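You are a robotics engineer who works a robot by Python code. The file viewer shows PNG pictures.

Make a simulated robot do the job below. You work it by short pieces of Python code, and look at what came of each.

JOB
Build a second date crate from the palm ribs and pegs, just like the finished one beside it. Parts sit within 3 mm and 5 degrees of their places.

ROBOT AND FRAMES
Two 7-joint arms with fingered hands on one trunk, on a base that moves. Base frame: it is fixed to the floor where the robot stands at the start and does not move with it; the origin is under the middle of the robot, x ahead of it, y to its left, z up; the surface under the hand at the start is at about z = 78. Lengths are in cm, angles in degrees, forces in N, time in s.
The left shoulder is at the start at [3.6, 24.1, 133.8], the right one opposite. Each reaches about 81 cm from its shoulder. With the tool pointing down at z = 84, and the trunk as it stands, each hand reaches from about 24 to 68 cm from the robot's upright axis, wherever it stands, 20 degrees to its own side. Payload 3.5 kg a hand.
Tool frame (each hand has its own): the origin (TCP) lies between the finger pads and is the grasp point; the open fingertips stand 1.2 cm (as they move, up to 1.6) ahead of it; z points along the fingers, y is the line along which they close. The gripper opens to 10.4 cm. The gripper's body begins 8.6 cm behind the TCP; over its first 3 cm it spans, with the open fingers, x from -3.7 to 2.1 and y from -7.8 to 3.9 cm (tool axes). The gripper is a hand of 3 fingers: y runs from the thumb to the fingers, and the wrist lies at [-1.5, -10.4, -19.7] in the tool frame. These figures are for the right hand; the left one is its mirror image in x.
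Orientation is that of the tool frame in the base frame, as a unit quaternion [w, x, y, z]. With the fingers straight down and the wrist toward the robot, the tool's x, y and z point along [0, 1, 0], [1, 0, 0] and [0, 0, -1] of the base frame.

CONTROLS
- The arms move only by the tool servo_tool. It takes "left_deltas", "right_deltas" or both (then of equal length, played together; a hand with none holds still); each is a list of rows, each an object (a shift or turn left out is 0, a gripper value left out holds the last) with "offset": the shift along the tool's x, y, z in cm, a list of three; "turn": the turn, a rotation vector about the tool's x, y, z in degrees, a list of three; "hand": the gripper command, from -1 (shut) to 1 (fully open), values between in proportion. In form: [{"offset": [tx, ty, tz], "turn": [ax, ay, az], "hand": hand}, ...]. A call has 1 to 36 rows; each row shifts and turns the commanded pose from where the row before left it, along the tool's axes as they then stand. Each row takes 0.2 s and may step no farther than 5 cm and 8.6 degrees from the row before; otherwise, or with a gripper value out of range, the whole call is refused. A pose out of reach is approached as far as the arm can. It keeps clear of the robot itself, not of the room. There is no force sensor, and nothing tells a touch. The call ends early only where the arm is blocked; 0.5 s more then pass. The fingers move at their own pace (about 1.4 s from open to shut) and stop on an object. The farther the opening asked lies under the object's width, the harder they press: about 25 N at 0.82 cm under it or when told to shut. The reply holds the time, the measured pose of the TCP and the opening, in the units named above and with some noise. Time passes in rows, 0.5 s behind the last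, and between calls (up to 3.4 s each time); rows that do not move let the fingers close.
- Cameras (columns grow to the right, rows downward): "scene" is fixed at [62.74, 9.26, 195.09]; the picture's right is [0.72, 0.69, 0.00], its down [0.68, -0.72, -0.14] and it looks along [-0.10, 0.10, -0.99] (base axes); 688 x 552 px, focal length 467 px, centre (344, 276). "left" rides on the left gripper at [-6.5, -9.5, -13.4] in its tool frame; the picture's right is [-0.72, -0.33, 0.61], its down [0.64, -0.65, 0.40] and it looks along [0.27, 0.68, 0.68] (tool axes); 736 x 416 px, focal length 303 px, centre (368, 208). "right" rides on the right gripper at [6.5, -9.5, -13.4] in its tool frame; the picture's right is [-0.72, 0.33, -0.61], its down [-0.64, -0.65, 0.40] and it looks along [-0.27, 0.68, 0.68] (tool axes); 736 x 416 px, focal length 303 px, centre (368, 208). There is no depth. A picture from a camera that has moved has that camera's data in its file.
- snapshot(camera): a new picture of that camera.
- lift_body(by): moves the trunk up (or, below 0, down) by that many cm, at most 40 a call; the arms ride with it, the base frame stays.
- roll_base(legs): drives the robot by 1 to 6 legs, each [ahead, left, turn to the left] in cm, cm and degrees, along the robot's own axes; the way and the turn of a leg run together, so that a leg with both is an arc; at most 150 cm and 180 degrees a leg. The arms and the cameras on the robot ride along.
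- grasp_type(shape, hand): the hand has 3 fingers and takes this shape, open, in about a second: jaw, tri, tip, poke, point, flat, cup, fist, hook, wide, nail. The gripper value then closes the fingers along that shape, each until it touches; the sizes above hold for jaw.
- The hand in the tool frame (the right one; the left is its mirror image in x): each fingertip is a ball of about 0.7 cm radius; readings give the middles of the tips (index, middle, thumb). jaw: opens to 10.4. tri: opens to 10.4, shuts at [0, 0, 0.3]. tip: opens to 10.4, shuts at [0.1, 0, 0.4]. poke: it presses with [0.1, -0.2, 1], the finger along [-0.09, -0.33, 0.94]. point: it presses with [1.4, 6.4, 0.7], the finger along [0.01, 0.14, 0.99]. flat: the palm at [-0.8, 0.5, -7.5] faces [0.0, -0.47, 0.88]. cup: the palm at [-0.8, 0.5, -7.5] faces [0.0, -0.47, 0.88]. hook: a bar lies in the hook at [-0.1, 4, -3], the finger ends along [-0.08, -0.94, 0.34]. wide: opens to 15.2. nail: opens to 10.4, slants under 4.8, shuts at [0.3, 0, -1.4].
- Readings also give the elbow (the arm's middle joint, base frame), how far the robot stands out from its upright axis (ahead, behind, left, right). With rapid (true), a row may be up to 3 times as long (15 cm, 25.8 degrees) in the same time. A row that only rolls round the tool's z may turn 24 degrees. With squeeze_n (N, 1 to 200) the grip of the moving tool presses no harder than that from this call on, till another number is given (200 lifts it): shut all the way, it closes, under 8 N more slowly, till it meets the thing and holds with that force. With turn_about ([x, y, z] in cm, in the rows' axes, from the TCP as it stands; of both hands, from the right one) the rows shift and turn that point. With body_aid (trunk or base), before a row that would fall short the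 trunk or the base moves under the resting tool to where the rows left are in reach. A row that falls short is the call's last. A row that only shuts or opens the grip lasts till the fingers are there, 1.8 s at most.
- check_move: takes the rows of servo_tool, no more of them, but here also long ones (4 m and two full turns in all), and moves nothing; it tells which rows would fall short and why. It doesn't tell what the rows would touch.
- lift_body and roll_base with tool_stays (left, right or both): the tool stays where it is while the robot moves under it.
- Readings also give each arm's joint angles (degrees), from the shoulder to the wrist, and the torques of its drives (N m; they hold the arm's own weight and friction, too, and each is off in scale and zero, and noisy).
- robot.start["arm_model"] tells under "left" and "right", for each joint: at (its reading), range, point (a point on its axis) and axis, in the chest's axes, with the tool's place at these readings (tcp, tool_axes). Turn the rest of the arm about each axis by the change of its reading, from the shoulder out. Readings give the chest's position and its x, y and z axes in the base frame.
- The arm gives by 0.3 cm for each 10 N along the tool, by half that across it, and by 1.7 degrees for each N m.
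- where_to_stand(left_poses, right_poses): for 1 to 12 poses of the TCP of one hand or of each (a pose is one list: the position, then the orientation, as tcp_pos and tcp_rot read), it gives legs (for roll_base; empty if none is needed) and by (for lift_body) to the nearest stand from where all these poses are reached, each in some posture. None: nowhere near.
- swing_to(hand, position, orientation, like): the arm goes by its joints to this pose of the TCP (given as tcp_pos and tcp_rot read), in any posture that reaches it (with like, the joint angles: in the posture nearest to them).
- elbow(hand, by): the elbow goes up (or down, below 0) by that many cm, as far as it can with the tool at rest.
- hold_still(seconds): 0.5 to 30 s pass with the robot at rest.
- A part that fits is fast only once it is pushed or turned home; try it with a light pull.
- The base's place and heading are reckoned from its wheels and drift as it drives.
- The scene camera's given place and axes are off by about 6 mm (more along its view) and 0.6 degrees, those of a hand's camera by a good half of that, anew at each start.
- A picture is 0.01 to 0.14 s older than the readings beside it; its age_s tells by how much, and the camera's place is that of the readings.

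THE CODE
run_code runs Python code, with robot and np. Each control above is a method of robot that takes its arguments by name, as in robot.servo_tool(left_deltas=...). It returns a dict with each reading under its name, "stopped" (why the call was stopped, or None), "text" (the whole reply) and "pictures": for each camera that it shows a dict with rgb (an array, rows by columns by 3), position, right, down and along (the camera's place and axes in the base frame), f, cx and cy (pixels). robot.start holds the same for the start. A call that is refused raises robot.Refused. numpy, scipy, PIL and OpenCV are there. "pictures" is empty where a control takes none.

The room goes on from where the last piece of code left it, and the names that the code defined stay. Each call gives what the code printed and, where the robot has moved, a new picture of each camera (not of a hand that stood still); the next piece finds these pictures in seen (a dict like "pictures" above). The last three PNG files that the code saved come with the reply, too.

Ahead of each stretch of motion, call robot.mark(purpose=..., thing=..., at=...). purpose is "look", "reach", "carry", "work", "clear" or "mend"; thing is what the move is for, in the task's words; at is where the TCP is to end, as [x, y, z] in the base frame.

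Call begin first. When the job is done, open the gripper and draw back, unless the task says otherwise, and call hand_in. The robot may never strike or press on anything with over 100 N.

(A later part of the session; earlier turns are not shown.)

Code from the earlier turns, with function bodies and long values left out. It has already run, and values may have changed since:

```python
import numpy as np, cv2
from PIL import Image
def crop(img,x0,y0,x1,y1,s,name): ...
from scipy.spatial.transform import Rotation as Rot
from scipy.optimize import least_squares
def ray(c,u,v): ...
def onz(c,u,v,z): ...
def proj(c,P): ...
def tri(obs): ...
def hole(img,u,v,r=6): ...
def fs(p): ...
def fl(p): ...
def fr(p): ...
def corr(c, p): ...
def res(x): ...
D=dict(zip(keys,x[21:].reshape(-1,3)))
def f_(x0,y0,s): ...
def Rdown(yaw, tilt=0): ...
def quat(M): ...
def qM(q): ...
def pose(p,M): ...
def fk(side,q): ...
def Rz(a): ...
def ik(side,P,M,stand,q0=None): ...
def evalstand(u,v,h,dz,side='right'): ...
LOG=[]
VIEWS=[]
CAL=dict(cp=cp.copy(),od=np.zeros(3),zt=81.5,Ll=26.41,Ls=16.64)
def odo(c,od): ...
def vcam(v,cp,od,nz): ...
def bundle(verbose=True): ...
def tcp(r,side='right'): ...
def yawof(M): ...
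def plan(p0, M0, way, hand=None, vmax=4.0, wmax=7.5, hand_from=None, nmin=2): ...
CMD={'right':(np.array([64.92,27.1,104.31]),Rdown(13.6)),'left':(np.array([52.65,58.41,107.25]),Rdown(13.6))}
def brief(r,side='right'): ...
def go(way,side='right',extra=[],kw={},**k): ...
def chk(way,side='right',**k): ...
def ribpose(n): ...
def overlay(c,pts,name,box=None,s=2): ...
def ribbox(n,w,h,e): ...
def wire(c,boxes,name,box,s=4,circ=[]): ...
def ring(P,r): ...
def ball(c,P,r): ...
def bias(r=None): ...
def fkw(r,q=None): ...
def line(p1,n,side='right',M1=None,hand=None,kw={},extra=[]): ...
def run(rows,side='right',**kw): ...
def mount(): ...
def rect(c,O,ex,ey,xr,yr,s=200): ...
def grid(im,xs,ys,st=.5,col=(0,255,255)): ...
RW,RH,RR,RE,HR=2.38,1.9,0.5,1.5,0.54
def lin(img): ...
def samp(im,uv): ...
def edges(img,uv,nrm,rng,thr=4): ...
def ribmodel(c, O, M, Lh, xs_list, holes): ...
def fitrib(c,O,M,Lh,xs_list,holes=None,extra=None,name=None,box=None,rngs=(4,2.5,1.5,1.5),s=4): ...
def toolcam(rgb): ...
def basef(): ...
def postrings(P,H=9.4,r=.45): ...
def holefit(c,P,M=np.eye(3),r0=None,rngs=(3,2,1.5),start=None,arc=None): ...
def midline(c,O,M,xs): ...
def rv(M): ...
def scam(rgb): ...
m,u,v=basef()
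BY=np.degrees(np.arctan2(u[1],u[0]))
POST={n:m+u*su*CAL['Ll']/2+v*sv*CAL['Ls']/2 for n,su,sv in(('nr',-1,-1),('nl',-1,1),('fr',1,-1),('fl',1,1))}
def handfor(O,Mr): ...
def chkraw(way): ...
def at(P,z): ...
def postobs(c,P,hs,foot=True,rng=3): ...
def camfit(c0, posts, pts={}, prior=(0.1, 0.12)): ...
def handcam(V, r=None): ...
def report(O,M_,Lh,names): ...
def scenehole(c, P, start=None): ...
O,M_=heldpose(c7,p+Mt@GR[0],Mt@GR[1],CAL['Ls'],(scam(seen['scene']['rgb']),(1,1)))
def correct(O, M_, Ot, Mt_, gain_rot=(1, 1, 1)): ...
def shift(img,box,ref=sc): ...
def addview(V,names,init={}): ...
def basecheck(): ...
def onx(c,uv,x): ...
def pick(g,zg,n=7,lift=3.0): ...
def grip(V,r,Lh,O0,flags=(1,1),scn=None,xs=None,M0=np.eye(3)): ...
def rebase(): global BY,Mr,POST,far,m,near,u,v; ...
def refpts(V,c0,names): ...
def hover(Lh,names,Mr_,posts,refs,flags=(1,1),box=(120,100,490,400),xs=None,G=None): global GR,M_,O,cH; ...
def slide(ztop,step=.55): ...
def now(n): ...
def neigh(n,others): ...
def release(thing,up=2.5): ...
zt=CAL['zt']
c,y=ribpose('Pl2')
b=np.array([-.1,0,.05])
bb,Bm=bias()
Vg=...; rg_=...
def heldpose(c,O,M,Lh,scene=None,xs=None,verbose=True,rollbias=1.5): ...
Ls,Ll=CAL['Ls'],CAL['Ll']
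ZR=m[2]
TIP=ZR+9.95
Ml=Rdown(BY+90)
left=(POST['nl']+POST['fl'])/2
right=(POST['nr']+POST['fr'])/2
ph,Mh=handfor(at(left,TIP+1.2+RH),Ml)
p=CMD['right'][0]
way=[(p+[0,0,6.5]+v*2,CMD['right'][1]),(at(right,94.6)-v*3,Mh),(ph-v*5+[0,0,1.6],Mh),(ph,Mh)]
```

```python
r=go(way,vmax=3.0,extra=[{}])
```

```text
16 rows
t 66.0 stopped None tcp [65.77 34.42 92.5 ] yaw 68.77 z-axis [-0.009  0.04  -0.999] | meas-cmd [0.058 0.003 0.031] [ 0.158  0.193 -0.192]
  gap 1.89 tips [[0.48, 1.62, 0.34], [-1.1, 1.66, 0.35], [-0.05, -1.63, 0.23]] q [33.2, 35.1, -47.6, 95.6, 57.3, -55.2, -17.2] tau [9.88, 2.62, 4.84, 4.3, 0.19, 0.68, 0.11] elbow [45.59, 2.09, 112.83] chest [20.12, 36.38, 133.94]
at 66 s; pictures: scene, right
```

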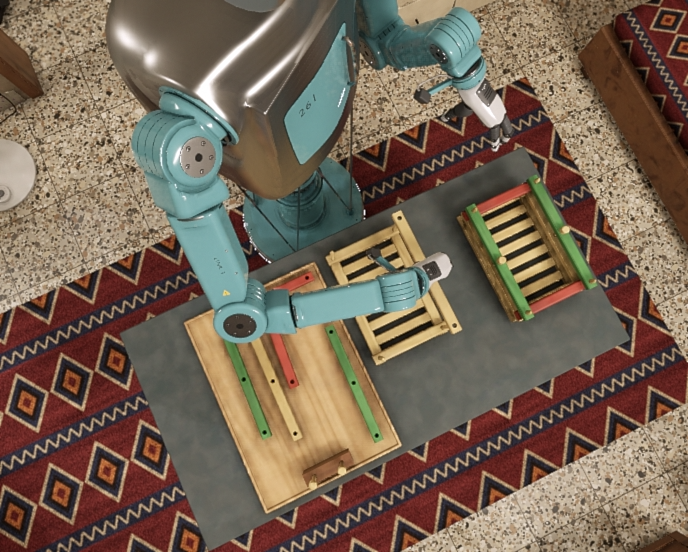

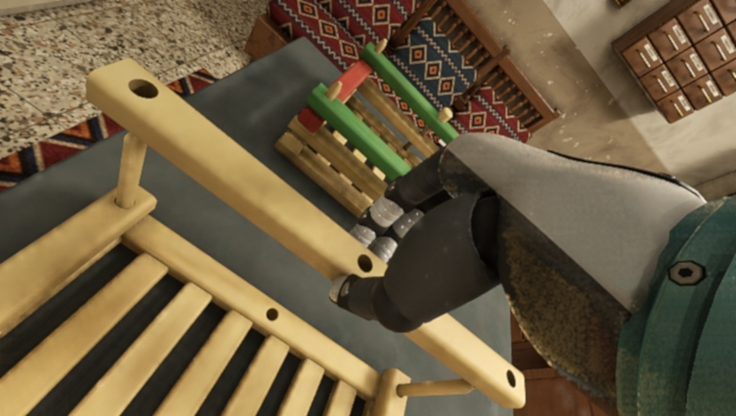

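```python
pts=hover(Ll,('nl','fl'),Ml,[('nl',np.linspace(4,8,8),False),('fl',np.linspace(4,8,8),False)],['Bm2'],box=(70,40,540,416))
```

```text
{'Bm2': array([-0.1,  1.3])}
  cam nz [-0.011 -0.078  0.025  0.098 -0.042 -0.114] post r [np.float64(0.507), np.float64(0.5)] n [7, 8]
   lat [ 0.   0.1  0.1 -0.1 -0.   0.1  0. ] foot 
   lat [ 0.1  0.3 -0.2 -0.3  0.2  0.2  0.2  0.2] foot 
  res [ 0.02  0.01 -0.08 -0.23 -0.01  0.08  0.3  -0.64  0.01  0.1  -0.  ] nmid 14 hand px [[143.2, 88.2], [510.8, 378.1], [364.7, 262.8]] scene px [[399.1, 217.6], [454.2, 325.0]]
  grip [ 0.025  0.131 -0.548] [ 0.832 -1.095 -0.713]  rib vs level [-1.147  0.192 -0.543]
  nl: bottom off u,v = -0.047 0.026  top -0.041 -0.012  bottom z 91.20
  fl: bottom off u,v = -0.049 0.283  top -0.042 0.245  bottom z 91.11
at 66 s; pictures: a.png, b.png
```

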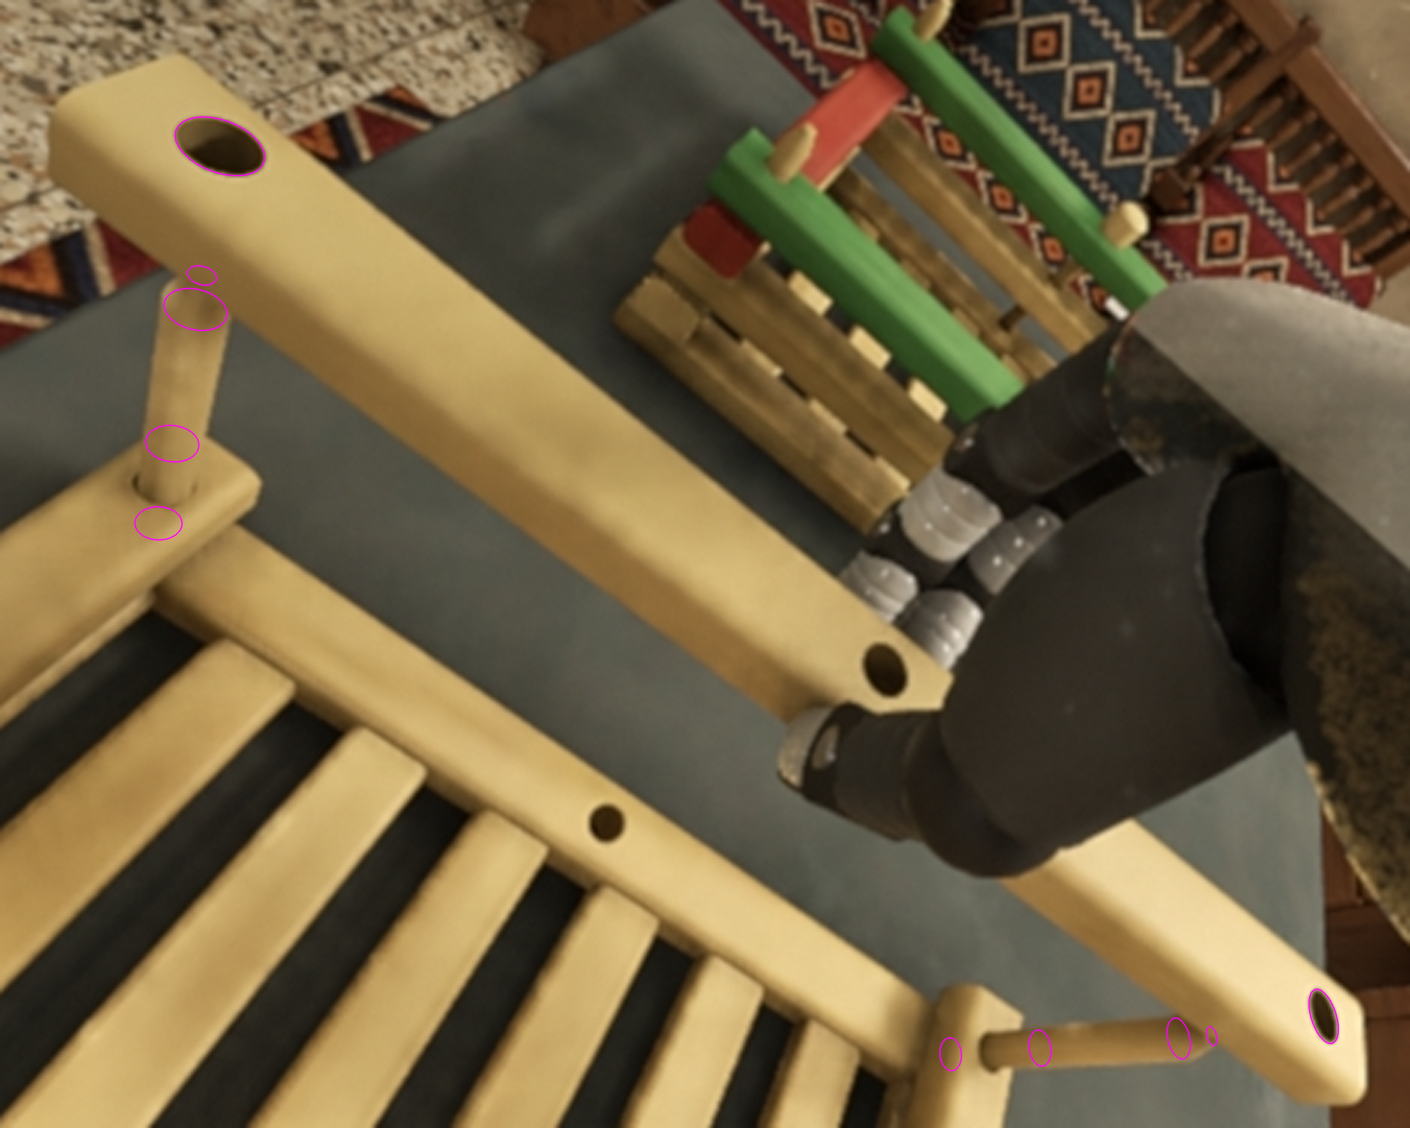

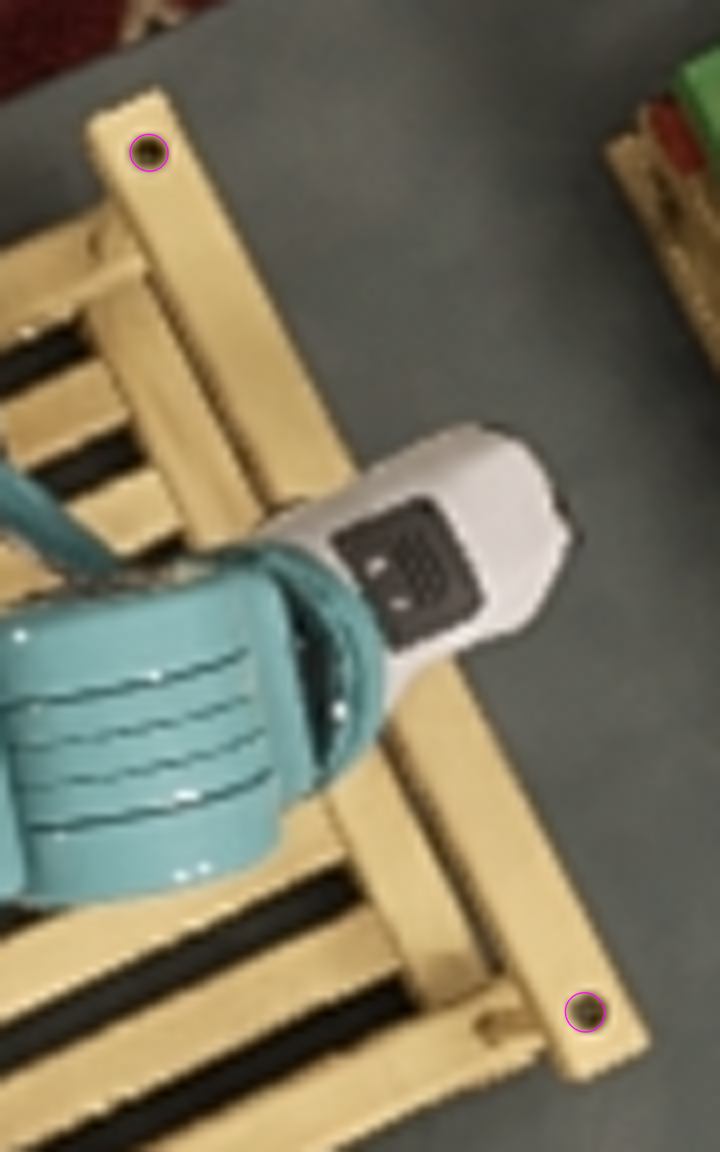

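```python
p1,M1=correct(O,M_,at(left,TIP+.45+RH)+v*.02,Ml,(.5,.8,.85));print(p1-CMD['right'][0])
r=run(line(p1,3,M1=M1)+[{}]+line(p1-[0,0,2.9],9))
```

```text
[ 0.002 -0.11  -0.742]
13 rows
t 68.9 stopped None tcp [65.66 34.39 88.95] yaw 68.42 z-axis [-0.009  0.03  -1.   ] | meas-cmd [-0.054  0.083  0.122] [ 0.164  0.125 -0.088]
  gap 1.82 tips [[0.48, 1.62, 0.34], [-1.22, 1.62, 0.32], [-0.11, -1.69, 0.24]] q [31.5, 33.2, -48.9, 90.1, 56.2, -51.2, -20.2] tau [9.78, 2.2, 4.53, 4.12, 0.28, 0.51, 0.09] elbow [45.1, 2.53, 111.55] chest [20.12, 36.38, 133.93]
at 69 s; pictures: scene, right
```

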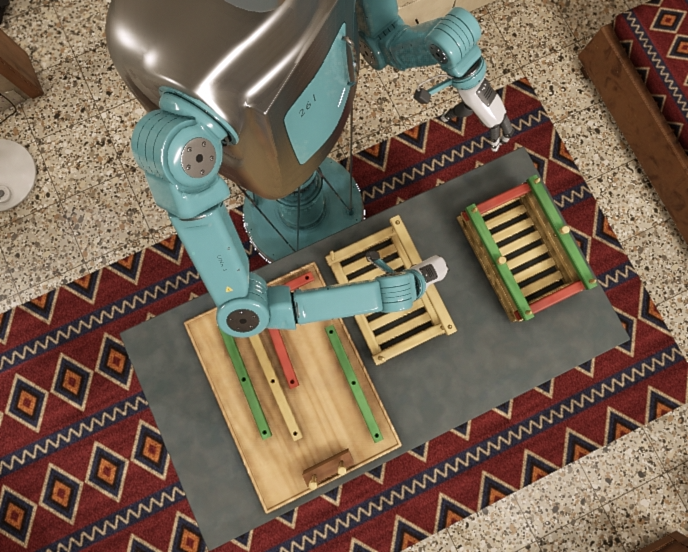

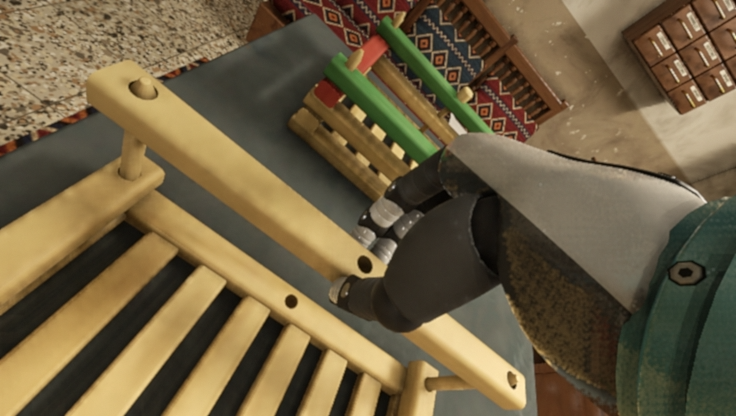

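```python
r=slide(ZR+2*RH-.15)
```

```text
12 rows
t 71.7 stopped None tcp [65.75 34.44 83.45] yaw 68.19 z-axis [-0.01   0.034 -0.999] | meas-cmd [0.036 0.133 0.342] [ 0.409  0.198 -0.312]
  gap 1.83 tips [[0.48, 1.62, 0.34], [-1.22, 1.62, 0.32], [-0.11, -1.69, 0.24]] q [29.8, 29.1, -50.4, 78.8, 58.4, -43.8, -28.5] tau [8.03, 1.82, 2.39, 2.39, 0.01, 0.17, -0.01] elbow [44.39, 4.44, 110.2] chest [20.04, 36.37, 134.01]
at 72 s; pictures: scene, right
```

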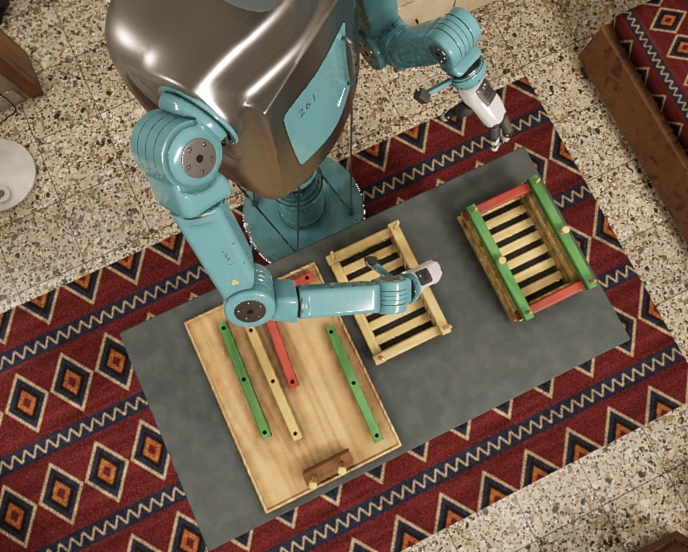

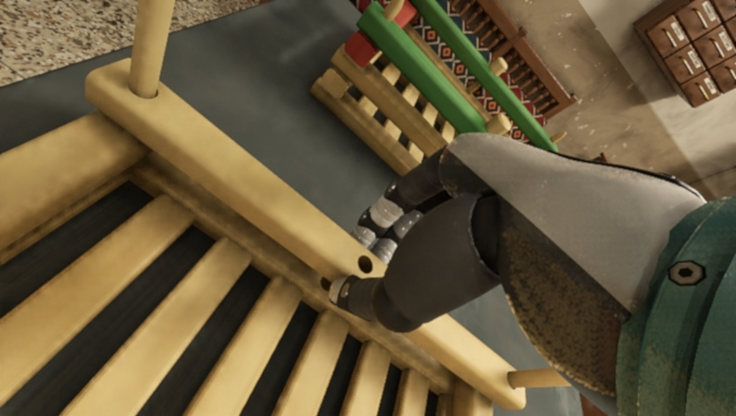

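```python
def release(thing,up=2.5,hand=-0.24):
    p=CMD['right'][0];robot.mark(purpose="clear",thing=thing,at=[float(a) for a in p+[0,0,up]])
    return run([dict(hand=hand)]+line(p+[0,0,up],4))
release("first plain long palm rib",up=2.8,hand=-0.36)
c,y=ribpose('Pl1');M=Rdown(y);p=CMD['right'][0]
robot.mark(purpose="reach",thing="second plain long palm rib",at=[float(a) for a in at(c,zt-.55)])
r=go([(p-v*6+[0,0,3],M),(at(c,88.5)+v*10,M),(at(c,84)-M[:,1]*.2,M)],vmax=3.4)
```

```text
5 rows
t 74.0 stopped None tcp [65.65 34.3  85.87] yaw 68.31 z-axis [-0.008  0.03  -1.   ] | meas-cmd [-0.064 -0.007 -0.038] [ 0.164  0.126 -0.2  ]
  gap 3.31 tips [[0.46, 2.28, 0.46], [-1.11, 2.29, 0.38], [0.03, -2.44, 0.37]] q [30.2, 31.2, -49.6, 84.7, 56.7, -47.4, -24.1] tau [10.36, 1.77, 4.33, 3.85, 0.38, 0.53, 0.01] elbow [44.52, 3.45, 111.03] chest [20.09, 36.37, 134.0]
16 rows
t 77.7 stopped None tcp [57.11 -8.5  84.02] yaw 68.32 z-axis [ 0.002  0.002 -1.   ] | meas-cmd [0.002 0.114 0.02 ] [ 0.091 -0.134  0.183]
  gap 3.31 tips [[0.46, 2.28, 0.46], [-1.11, 2.29, 0.38], [0.03, -2.44, 0.37]] q [-11.5, 69.4, -21.0, 66.2, 132.2, -50.5, -107.1] tau [3.69, 12.1, 3.97, 0.75, 0.38, -0.15, 0.15] elbow [34.13, -13.68, 121.8] chest [20.0, 36.29, 134.0]
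at 78 s; pictures: scene, right
```

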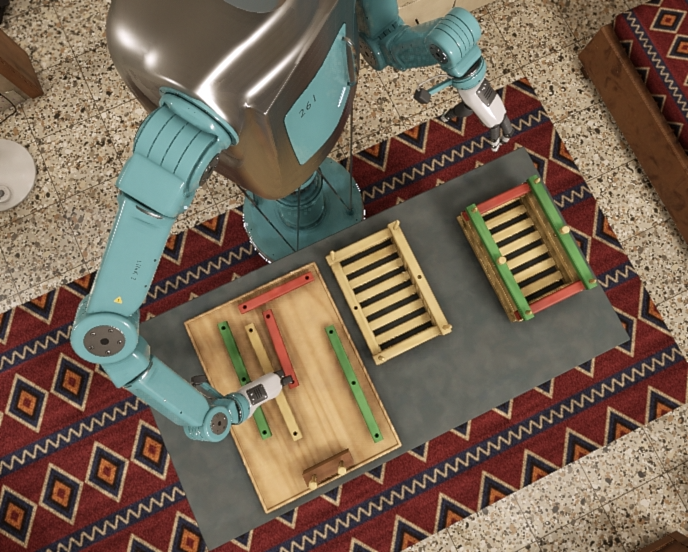

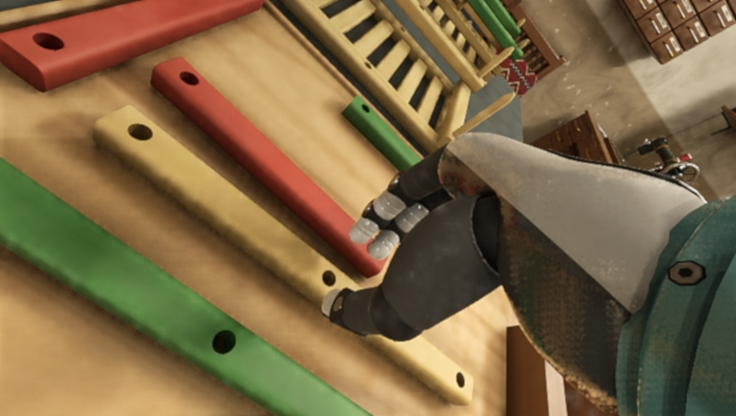

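```python
addview(seen['right'],['Pl1a','Pl1m','Pl1b','R1a','R2a','G2a']);bundle(False);print(VIEWS[-1]['nz'],CAL['zt']);zt=CAL['zt']
c,y=ribpose('Pl1');M=Rdown(y);vy=M[:,1]
p,Mt=tcp(LOG[-1]);cc=VIEWS[-1]['cc'];tc=toolcam(None)
def tcpfromcam(cc):
    Mc=np.stack([cc['right'],cc['down'],cc['along']],1);Mk=np.stack([tc['right'],tc['down'],tc['along']],1);Mh=Mc@Mk.T;return cc['position']-Mh@tc['position'],Mh
pc,Mc=tcpfromcam(cc);print(pc,p,(pc-c)@M);b=(pc+p)/2-CMD['right'][0];print(b)
r=run(line(at(c,82.1)-vy*.17-b,4,M1=M)+[{}]+line(at(c,zt+.4)-vy*.2-b,4)+line(at(c,zt-.55)-vy*.65-b,4))
```

```text
Pl1a [2.7 0.1]; Pl1m [ 1.4 -0.7]; Pl1b [ 0.9 -1. ]; R1a [2.  0.2]; R2a [3.3 0.7]; G2a [ 1.7 -1.4]; 
[-0.031 -0.038 -0.041 -0.129 -0.244 -0.024] 80.56253028855826
[57.108 -8.578 83.979] [57.11 -8.5  84.02] [ 0.008 -0.184 -3.417]
[ 0.001  0.075 -0.   ]
13 rows
t 80.9 stopped None tcp [57.12 -8.92 80.64] yaw 68.21 z-axis [ 0.011  0.012 -1.   ] | meas-cmd [0.179 0.169 0.627] [ 0.701 -0.602  0.081]
  gap 3.37 tips [[0.46, 2.28, 0.46], [-1.11, 2.29, 0.38], [0.03, -2.44, 0.37]] q [-3.3, 62.1, -25.1, 54.5, 129.9, -54.7, -113.1] tau [1.15, 8.74, 1.56, 0.42, -0.27, 0.59, 0.05] elbow [34.95, -11.3, 118.43] chest [19.92, 36.55, 133.93]
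at 81 s; pictures: scene, right
```

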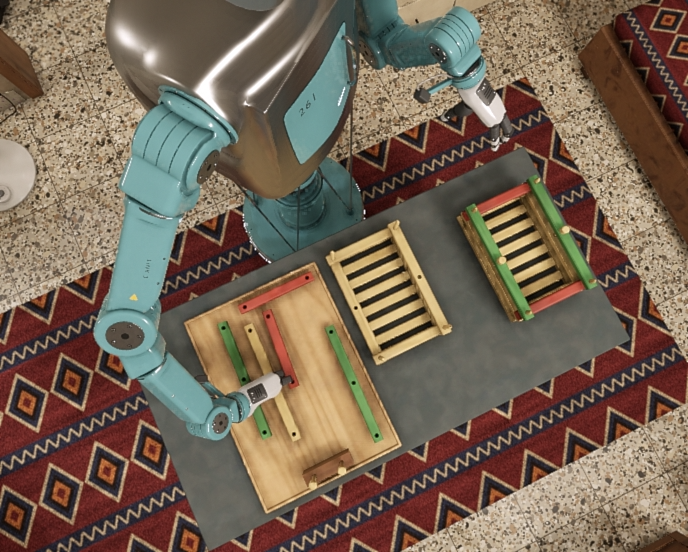

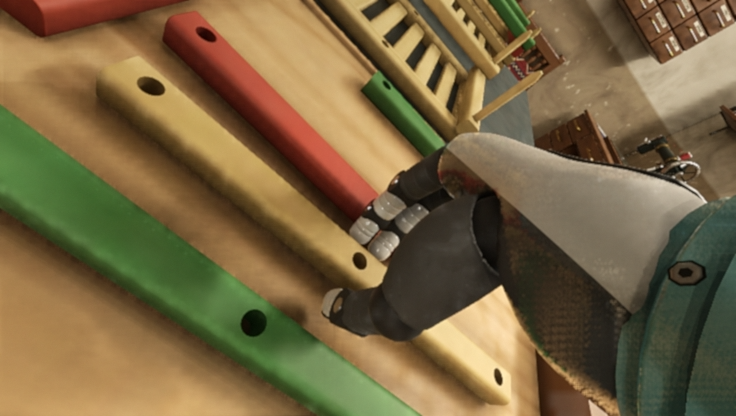

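```python
p,Mt=tcp(LOG[-1]);V=seen['right'];c0=handcam(V)
pts=refpts(V,c0,['R1a','G2a'])
def flat(c,k,uv,z):
    P=onz(c,*uv,z);rad=303*.55/((P-c['position'])@c['along']);st=hole(c['rgb'],*uv,int(rad*1.5+2));return onz(c,*holefit(c,P,start=st,rngs=(2,1.5))[0],z)
Q={k:flat(c0,k,uv,zt) for k,uv in(('a',(151,86)),('m',(360,260)),('b',(499,376)))}
for k in Q:print(k,(Q[k]-p)@Mt,(Q[k]-D['Pl1'+k])@M)
for n in('Pl1','R1'):
    q=now(n);print(n,(q['a']-D[n+'a'])@M,(q['b']-D[n+'b'])@M,(q['a']-p)@Mt,(q['b']-p)@Mt)
crop(V['rgb'],300,170,440,330,7,'a.png')
```

```text
{'R1a': array([ 1.8, -0.6]), 'G2a': array([ 0.9, -1.5])}
a [13.638  0.479  0.014] [ 0.005 -0.036  0.002]
m [0.105 0.388 0.083] [-0.022 -0.111 -0.006]
b [-13.428   0.295   0.152] [-0.054 -0.18  -0.004]
Pl1 [-0.003 -0.205  0.   ] [-0.005 -0.332  0.   ] [13.631  0.31   0.009] [-13.378   0.143   0.154]
R1 [-0.03 -0.   -0.  ] [ 0.655 -0.24   0.   ] [14.962  5.731  0.086] [-1.339  4.502  0.156]
at 81 s; pictures: a.png
```

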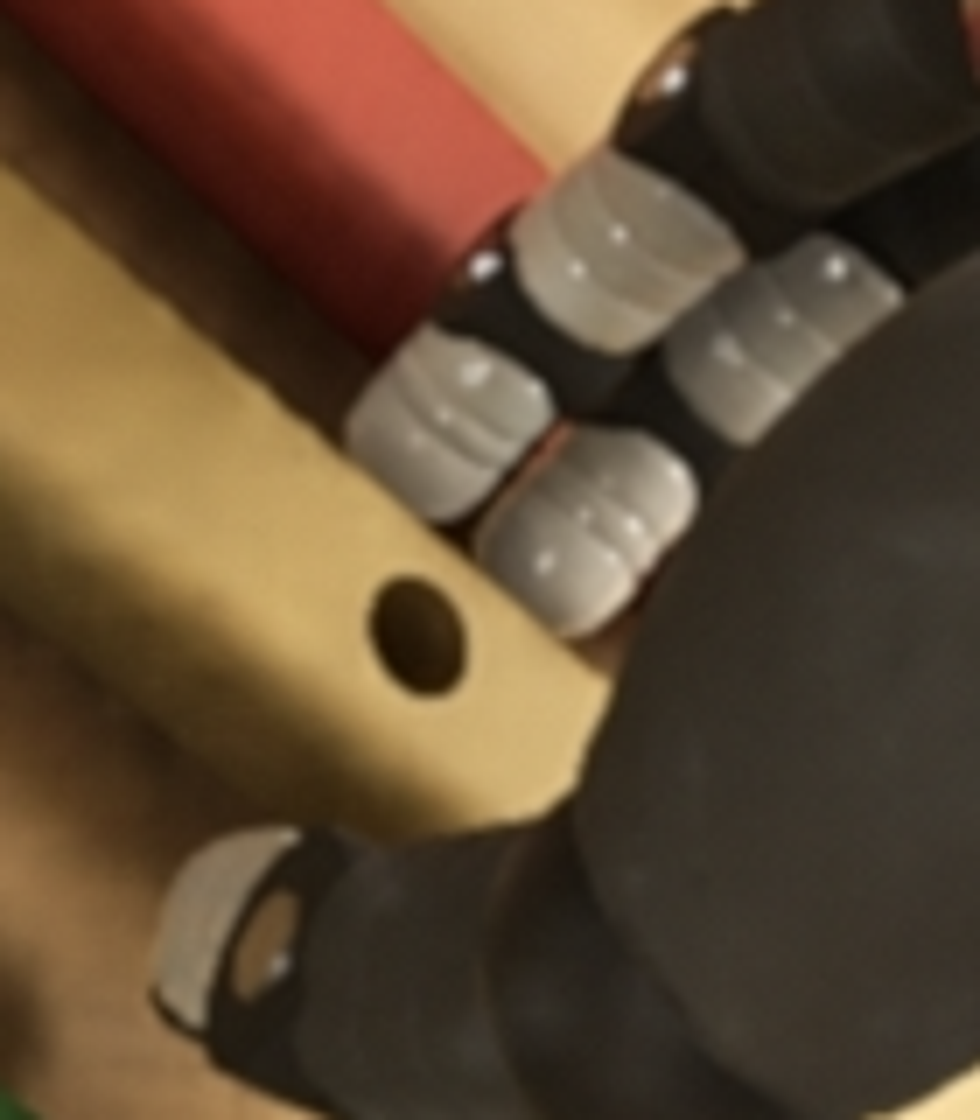

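```python
robot.mark(purpose="mend",thing="second plain long palm rib (fingertips caught on its edge)",at=[float(a) for a in at(c,zt-.55)-vy*.7])
rows=line(at(c,zt+.05)-vy*.68-b,2)+line(at(c,zt+.15)-vy*1.1-b,2)+[{}]+line(at(c,zt+.15)-vy*.72-b,1)+[{}]+line(at(c,zt-.52)-vy*.72-b,3)
r=run(rows)
```

```text
10 rows
t 83.2 stopped None tcp [57.14 -8.96 80.6 ] yaw 68.33 z-axis [ 0.01   0.008 -1.   ] | meas-cmd [0.225 0.194 0.557] [ 0.476 -0.559  0.194]
  gap 3.45 tips [[0.61, 2.46, 0.44], [-1.11, 2.29, 0.38], [0.03, -2.44, 0.37]] q [-3.2, 62.0, -24.8, 54.3, 129.4, -54.9, -112.9] tau [1.77, 8.96, 1.9, -0.42, -0.34, 0.51, 0.03] elbow [34.95, -11.3, 118.43] chest [19.95, 36.55, 133.94]
at 83 s; pictures: scene
```

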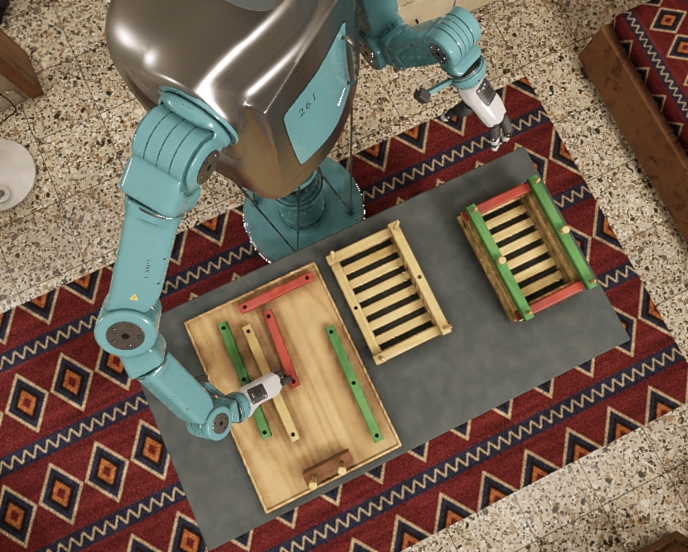

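```python
V=robot.snapshot(camera='right')['pictures']['right'];p,Mt=tcp(LOG[-1]);c0=handcam(V)
Image.fromarray(V['rgb']).save('b.png')
crop(V['rgb'],300,170,440,330,7,'a.png')
crop(seen['scene']['rgb'],235,295,325,445,7,'c.png')
for n in('Pl1','R1'):
    q=now(n);print(n,(q['a']-D[n+'a'])@M,(q['b']-D[n+'b'])@M,(q['a']-p)@Mt,(q['b']-p)@Mt)
```

```text
Pl1 [ 0.02 -0.67  0.  ] [ 0.029 -0.584  0.   ] [13.688 -0.098 -0.048] [-13.311  -0.104   0.12 ]
R1 [-0.031  0.081 -0.   ] [ 0.627 -0.192  0.   ] [14.983  5.872  0.013] [-1.342  4.578  0.1  ]
at 83 s; pictures: b.png, a.png, c.png
```

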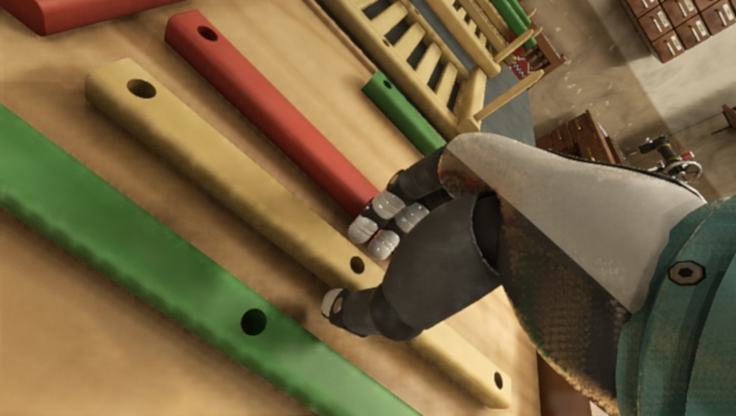

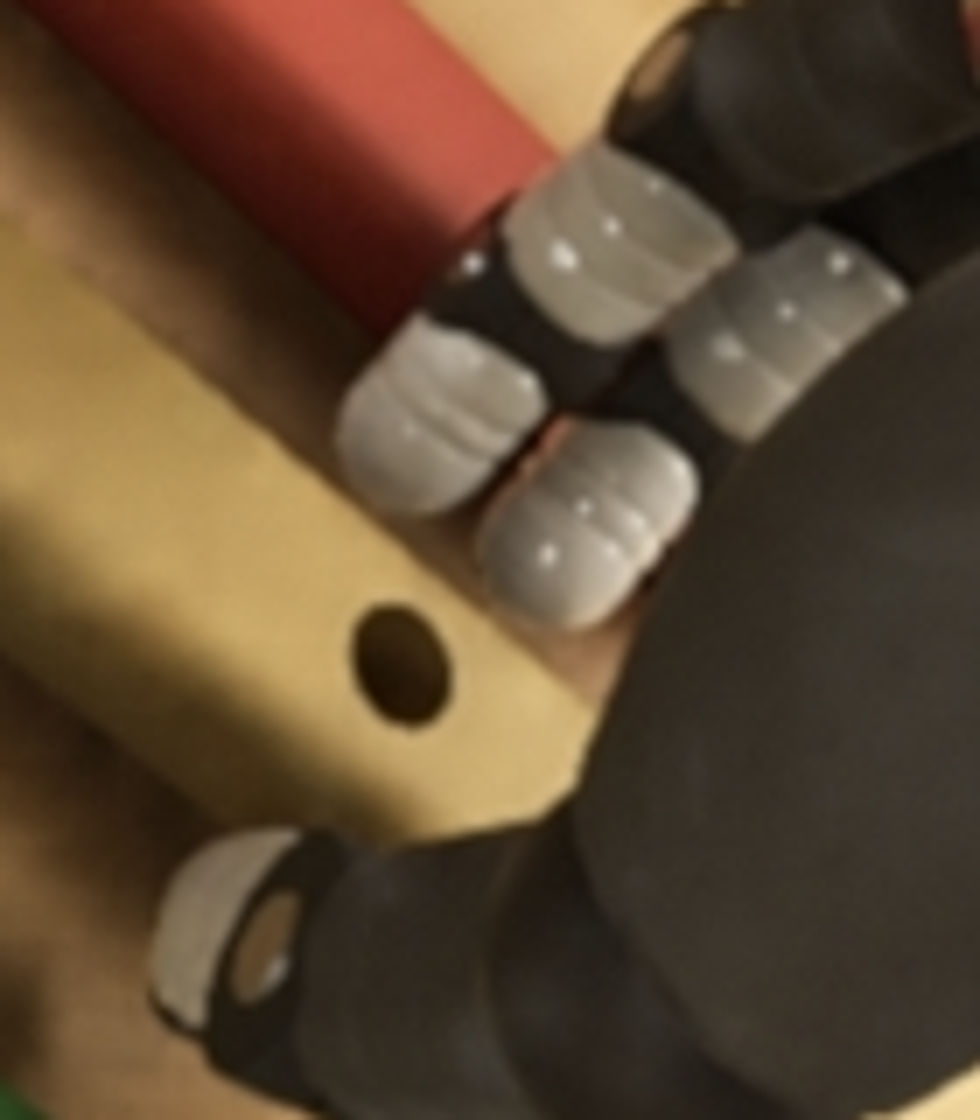

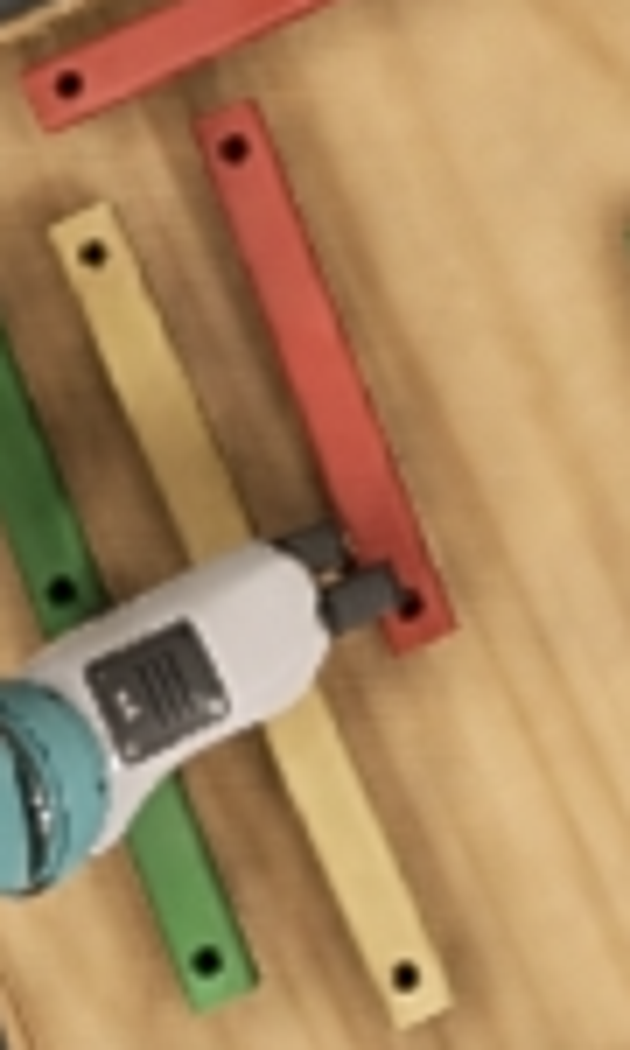

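```python
rows=line(at(c,zt+.15)-vy*.72-b,2)+line(at(c,zt+.15)-vy*.85-b,3,hand=-0.44)+line(at(c,zt-.5)-vy*.85-b,3)
r=run(rows)
```

```text
8 rows
t 85.6 stopped None tcp [56.94 -9.16 80.13] yaw 68.21 z-axis [ 0.002 -0.    -1.   ] | meas-cmd [0.073 0.115 0.067] [-0.022 -0.113  0.081]
  gap 2.99 tips [[0.66, 2.18, 0.44], [-1.13, 2.18, 0.37], [-0.04, -2.22, 0.19]] q [-2.5, 61.4, -25.1, 53.3, 128.3, -55.0, -112.7] tau [3.86, 11.9, 3.51, 0.92, 0.45, -0.22, 0.06] elbow [34.86, -11.45, 118.26] chest [20.1, 36.36, 134.03]
at 86 s; pictures: scene, right
```

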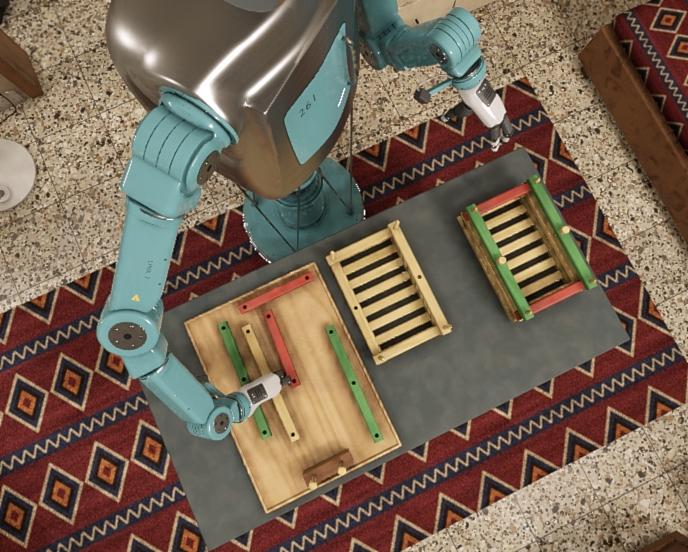

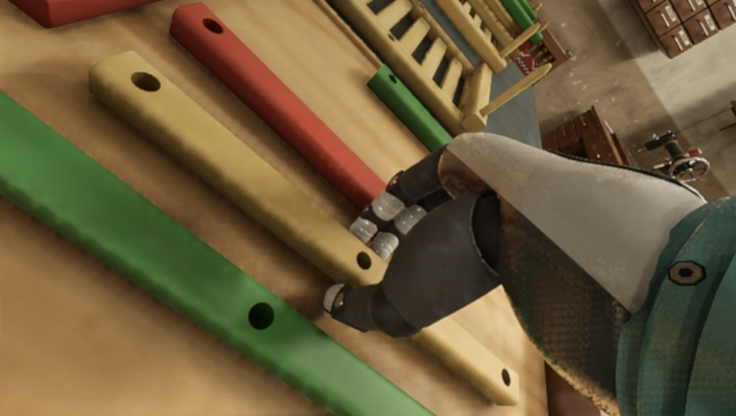

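```python
rebase();Ml=Rdown(BY+90);left=(POST['nl']+POST['fl'])/2;right=(POST['nr']+POST['fr'])/2;ZR=m[2];TIP=ZR+9.95
robot.mark(purpose="reach",thing="second plain long palm rib",at=[float(a) for a in CMD['right'][0]])
r=run([dict(hand=-1)])
assert 1.7<r['right_finger_gap']<2.6
Vg=robot.snapshot(camera='right')['pictures']['right'];G0=grip(Vg,r,Ll,np.array([0,0,-.45]))
GR=(G0[0],Rot.from_rotvec(np.radians([1,-.5,-.3])).as_matrix())
robot.mark(purpose="carry",thing="second plain long palm rib onto the right posts",at=[float(a) for a in at(right,83.4)])
ph,Mh=handfor(at(right,TIP+1.6+RH),Ml);p,M=CMD['right']
rows=line(p+[0,0,1.0],2)+line(p+[0,0,2.6],2)
way=[(p+[0,0,8]+v*3,M),(at(right,94.4)-v*9,Mh),(ph-v*2+[0,0,.8],Mh),(ph,Mh)]
rows+=plan(*CMD['right'],way,vmax=3.0)+[{}];CMD['right']=way[-1]
print(robot.check_move(right_deltas=rows)['text'])
r=run(rows)
```

```text
[62.739 26.494 79.989] -21.03423538394985
1 rows
t 86.9 stopped None tcp [56.95 -9.16 80.1 ] yaw 68.21 z-axis [ 0.002 -0.    -1.   ] | meas-cmd [0.083 0.115 0.037] [-0.022 -0.113  0.081]
  gap 1.89 tips [[0.6, 1.63, 0.4], [-0.96, 1.58, 0.33], [0.01, -1.71, 0.34]] q [-2.5, 61.4, -25.2, 53.3, 128.3, -54.9, -112.7] tau [3.86, 11.98, 3.85, 1.02, 0.55, -0.31, 0.08] elbow [34.86, -11.45, 118.26] chest [20.11, 36.35, 134.03]
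  res [ 0.   -0.    0.   -0.   -0.01  0.01  0.  ] nmid 14 hand px [[143.1, 81.0], [505.8, 381.7], [362.4, 262.8]] scene px [None, None]
  grip [ 0.049 -0.076 -0.478] [-0.34   0.118  0.254]
every row is in reach
right fingertips at the last pose, as now bent (base frame): [[59.8, 20.3, 92.7], [61.3, 19.8, 92.6], [59.2, 17.1, 92.7]]
19 rows
t 91.8 stopped None tcp [59.75 18.63 93.1 ] yaw 68.57 z-axis [ 0.     0.022 -1.   ] | meas-cmd [-0.008  0.014  0.138] [ 0.167 -0.112 -0.096]
  gap 1.79 tips [[0.6, 1.63, 0.4], [-1.09, 1.54, 0.43], [-0.02, -1.71, 0.14]] q [0.0, 52.1, -16.4, 112.5, 68.6, -56.4, -33.7] tau [5.4, 7.32, 4.69, 4.28, 0.49, 0.55, 0.07] elbow [34.92, -8.79, 114.42] chest [20.06, 36.45, 134.19]
at 92 s; pictures: scene, right
```

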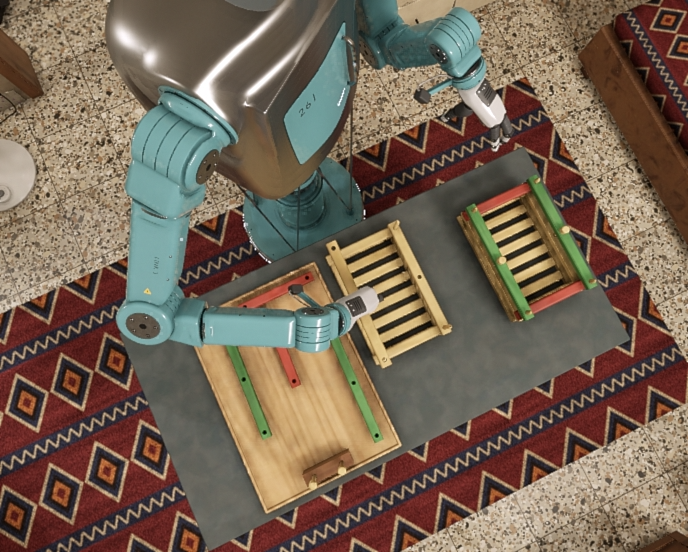

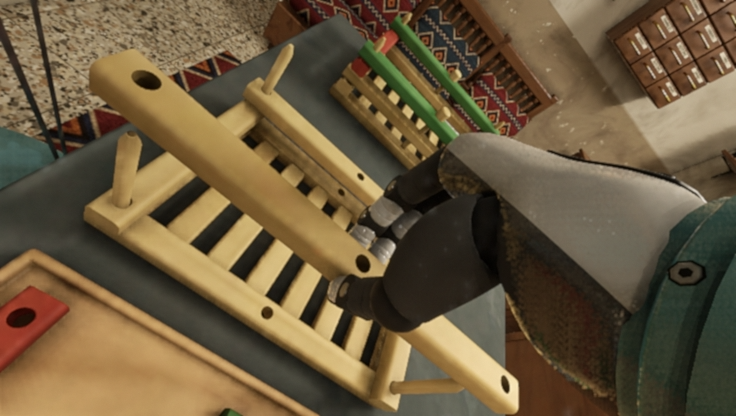

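```python
pts=hover(Ll,('nr','fr'),Ml,[('nr',np.linspace(3,8.3,8),False),('fr',np.linspace(4,8,8),False),('nl',np.linspace(5,8.3,6),False)],['Bm1','Bm2','R2b'],box=(70,40,540,416))
```

```text
{'Bm1': array([-0.1,  1.3]), 'Bm2': array([0.3, 1.2]), 'R2b': array([1.7, 1.1])}
  cam nz [ 0.096 -0.069  0.065  0.116 -0.223 -0.097] post r [np.float64(0.513), np.float64(0.498), np.float64(0.529)] n [8, 8, 6]
   lat [-0.3 -1.  -0.6 -0.3 -0.2  0.  -0.2  0.1] foot 
   lat [0.3 0.2 0.3 0.4 0.3 0.  0.1 0.2] foot 
   lat [ 0.1 -0.1  0.1 -0.1 -0.1 -0.1] foot 
  res [-0.03 -0.    0.15 -0.1  -0.    0.09  0.31 -0.36  0.03  0.07 -0.  ] nmid 13 hand px [[146.3, 79.5], [504.9, 383.7], [362.6, 263.1]] scene px [[333.0, 247.8], [384.1, 359.4]]
  grip [ 0.023  0.066 -0.53 ] [0.662 0.484 0.576]  rib vs level [-0.535  0.948  0.964]
  nr: bottom off u,v = -0.010 0.393  top 0.021 0.375  bottom z 91.96
  fr: bottom off u,v = -0.023 -0.059  top 0.008 -0.077  bottom z 91.51
at 92 s; pictures: a.png, b.png
```

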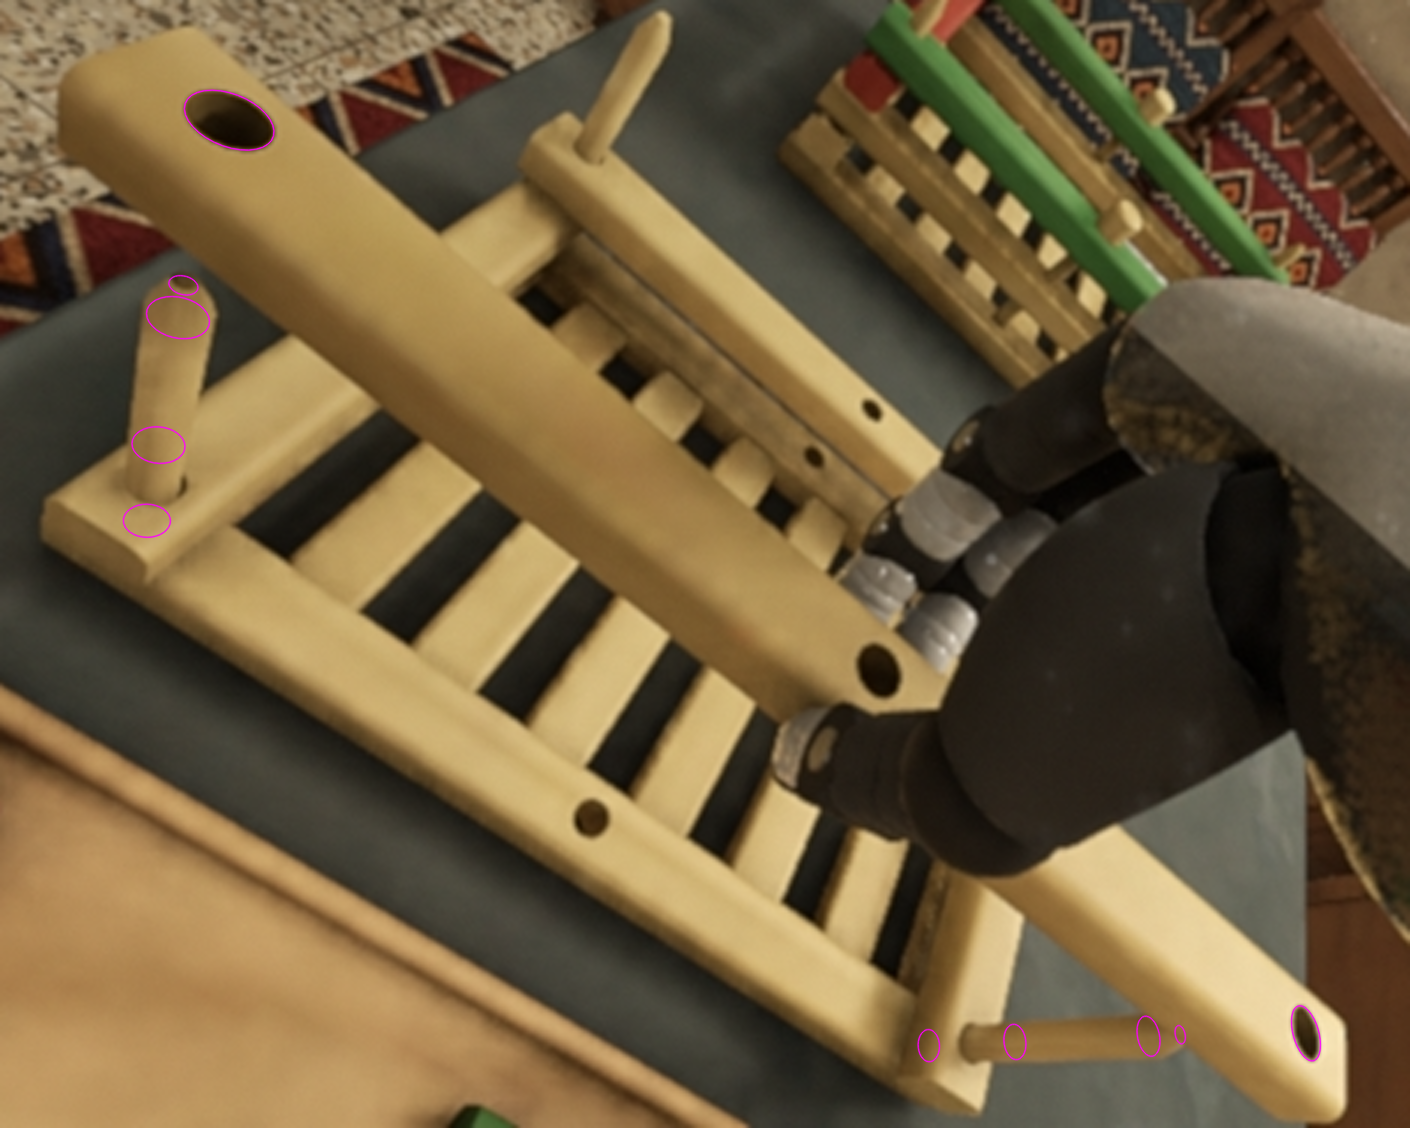

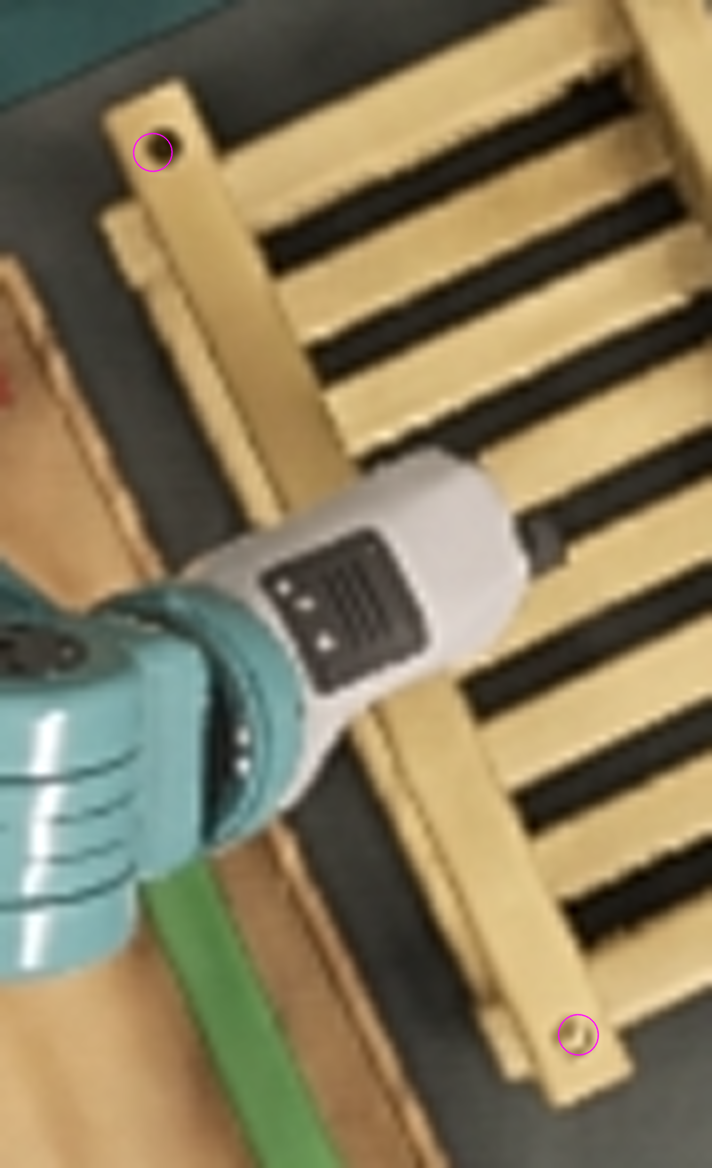

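```python
def fresh():
    global seen
    seen=dict(seen)
    for k in('right','scene'):seen[k]=robot.snapshot(camera=k)['pictures'][k]
def settle_thread(mid,Mr_,Lh,names,posts,refs,box=(70,40,540,416),flags=(1,1),depth=2.9):
    p1,M1=correct(O,M_,at(mid,TIP+.55+RH),Mr_,(.5,.9,1));print('corr',p1-CMD['right'][0])
    run(line(p1,3,M1=M1));fresh()
    hover(Lh,names,Mr_,posts,refs,flags=flags,box=box)
    err=[np.linalg.norm((O+M_[:,0]*hx+M_[:,2]*RH-POST[n])[:2]) for hx,n in zip((Lh/2,-Lh/2),names)];print('err',err)
    if max(err)<.24:
        p1,M1=correct(O,M_,at(mid,TIP+.35+RH),Mr_,(0,0,.7));d=p1-CMD['right'][0];p1=CMD['right'][0]+d*[.7,.7,1]
        run(line(p1,1,M1=M1)+line(p1-[0,0,depth-.1],8))
settle_thread(right,Ml,Ll,('nr','fr'),[('nr',np.linspace(3,7.5,8),False),('fr',np.linspace(4,7.5,8),False),('nl',np.linspace(5,8.3,6),False)],['Bm1','Bm2'])
```

```text
corr [-0.058 -0.14  -1.241]
3 rows
t 92.6 stopped None tcp [59.73 18.51 91.8 ] yaw 69.72 z-axis [ 0.01  0.01 -1.  ] | meas-cmd [0.03  0.035 0.079] [0.034 0.013 0.087]
  gap 1.79 tips [[0.6, 1.63, 0.4], [-1.09, 1.54, 0.43], [-0.02, -1.71, 0.14]] q [-0.1, 51.5, -17.5, 110.9, 67.9, -55.4, -36.1] tau [5.96, 6.86, 4.75, 4.13, 0.31, 0.52, 0.02] elbow [34.74, -8.55, 114.5] chest [20.06, 36.45, 134.19]
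{'Bm1': array([-1.1,  1.4]), 'Bm2': array([-0.8,  1.6])}
  cam nz [ 0.056 -0.052  0.014  0.168  0.049 -0.039] post r [np.float64(0.511), np.float64(0.49), np.float64(0.524)] n [6, 8, 6]
   lat [ 0.2 -0.6 -0.4 -0.   0.1  0.2] foot 
   lat [ 0.1  0.   0.1 -0.1 -0.1  0.1 -0.   0.1] foot 
   lat [ 0.  -0.   0.   0.   0.1  0. ] foot 
  res [-0.02 -0.01  0.19  0.04  0.    0.04  0.07 -0.49  0.04  0.08 -0.  ] nmid 14 hand px [[146.3, 79.8], [505.0, 383.7], [362.6, 263.1]] scene px [[331.4, 249.7], [384.2, 359.1]]
  grip [ 0.051  0.021 -0.513] [0.32  0.303 0.687]  rib vs level [-0.44  -0.02  -0.067]
  nr: bottom off u,v = 0.007 -0.013  top 0.006 -0.027  bottom z 90.41
  fr: bottom off u,v = 0.002 0.019  top 0.001 0.004  bottom z 90.42
err [np.float64(0.014363218512478432), np.float64(0.019002553710583025)]
9 rows
t 94.7 stopped None tcp [59.68 18.5  88.98] yaw 69.72 z-axis [ 0.01  0.01 -1.  ] | meas-cmd [-0.02   0.017  0.184] [0.034 0.012 0.134]
  gap 1.78 tips [[0.6, 1.63, 0.4], [-1.09, 1.54, 0.43], [0.05, -1.66, 0.31]] q [0.1, 48.9, -19.7, 105.9, 67.4, -52.8, -40.3] tau [5.91, 6.89, 4.85, 4.07, 0.31, 0.61, 0.01] elbow [34.8, -7.66, 113.38] chest [20.05, 36.46, 134.19]
at 95 s; pictures: scene, right, a.png, b.png
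```

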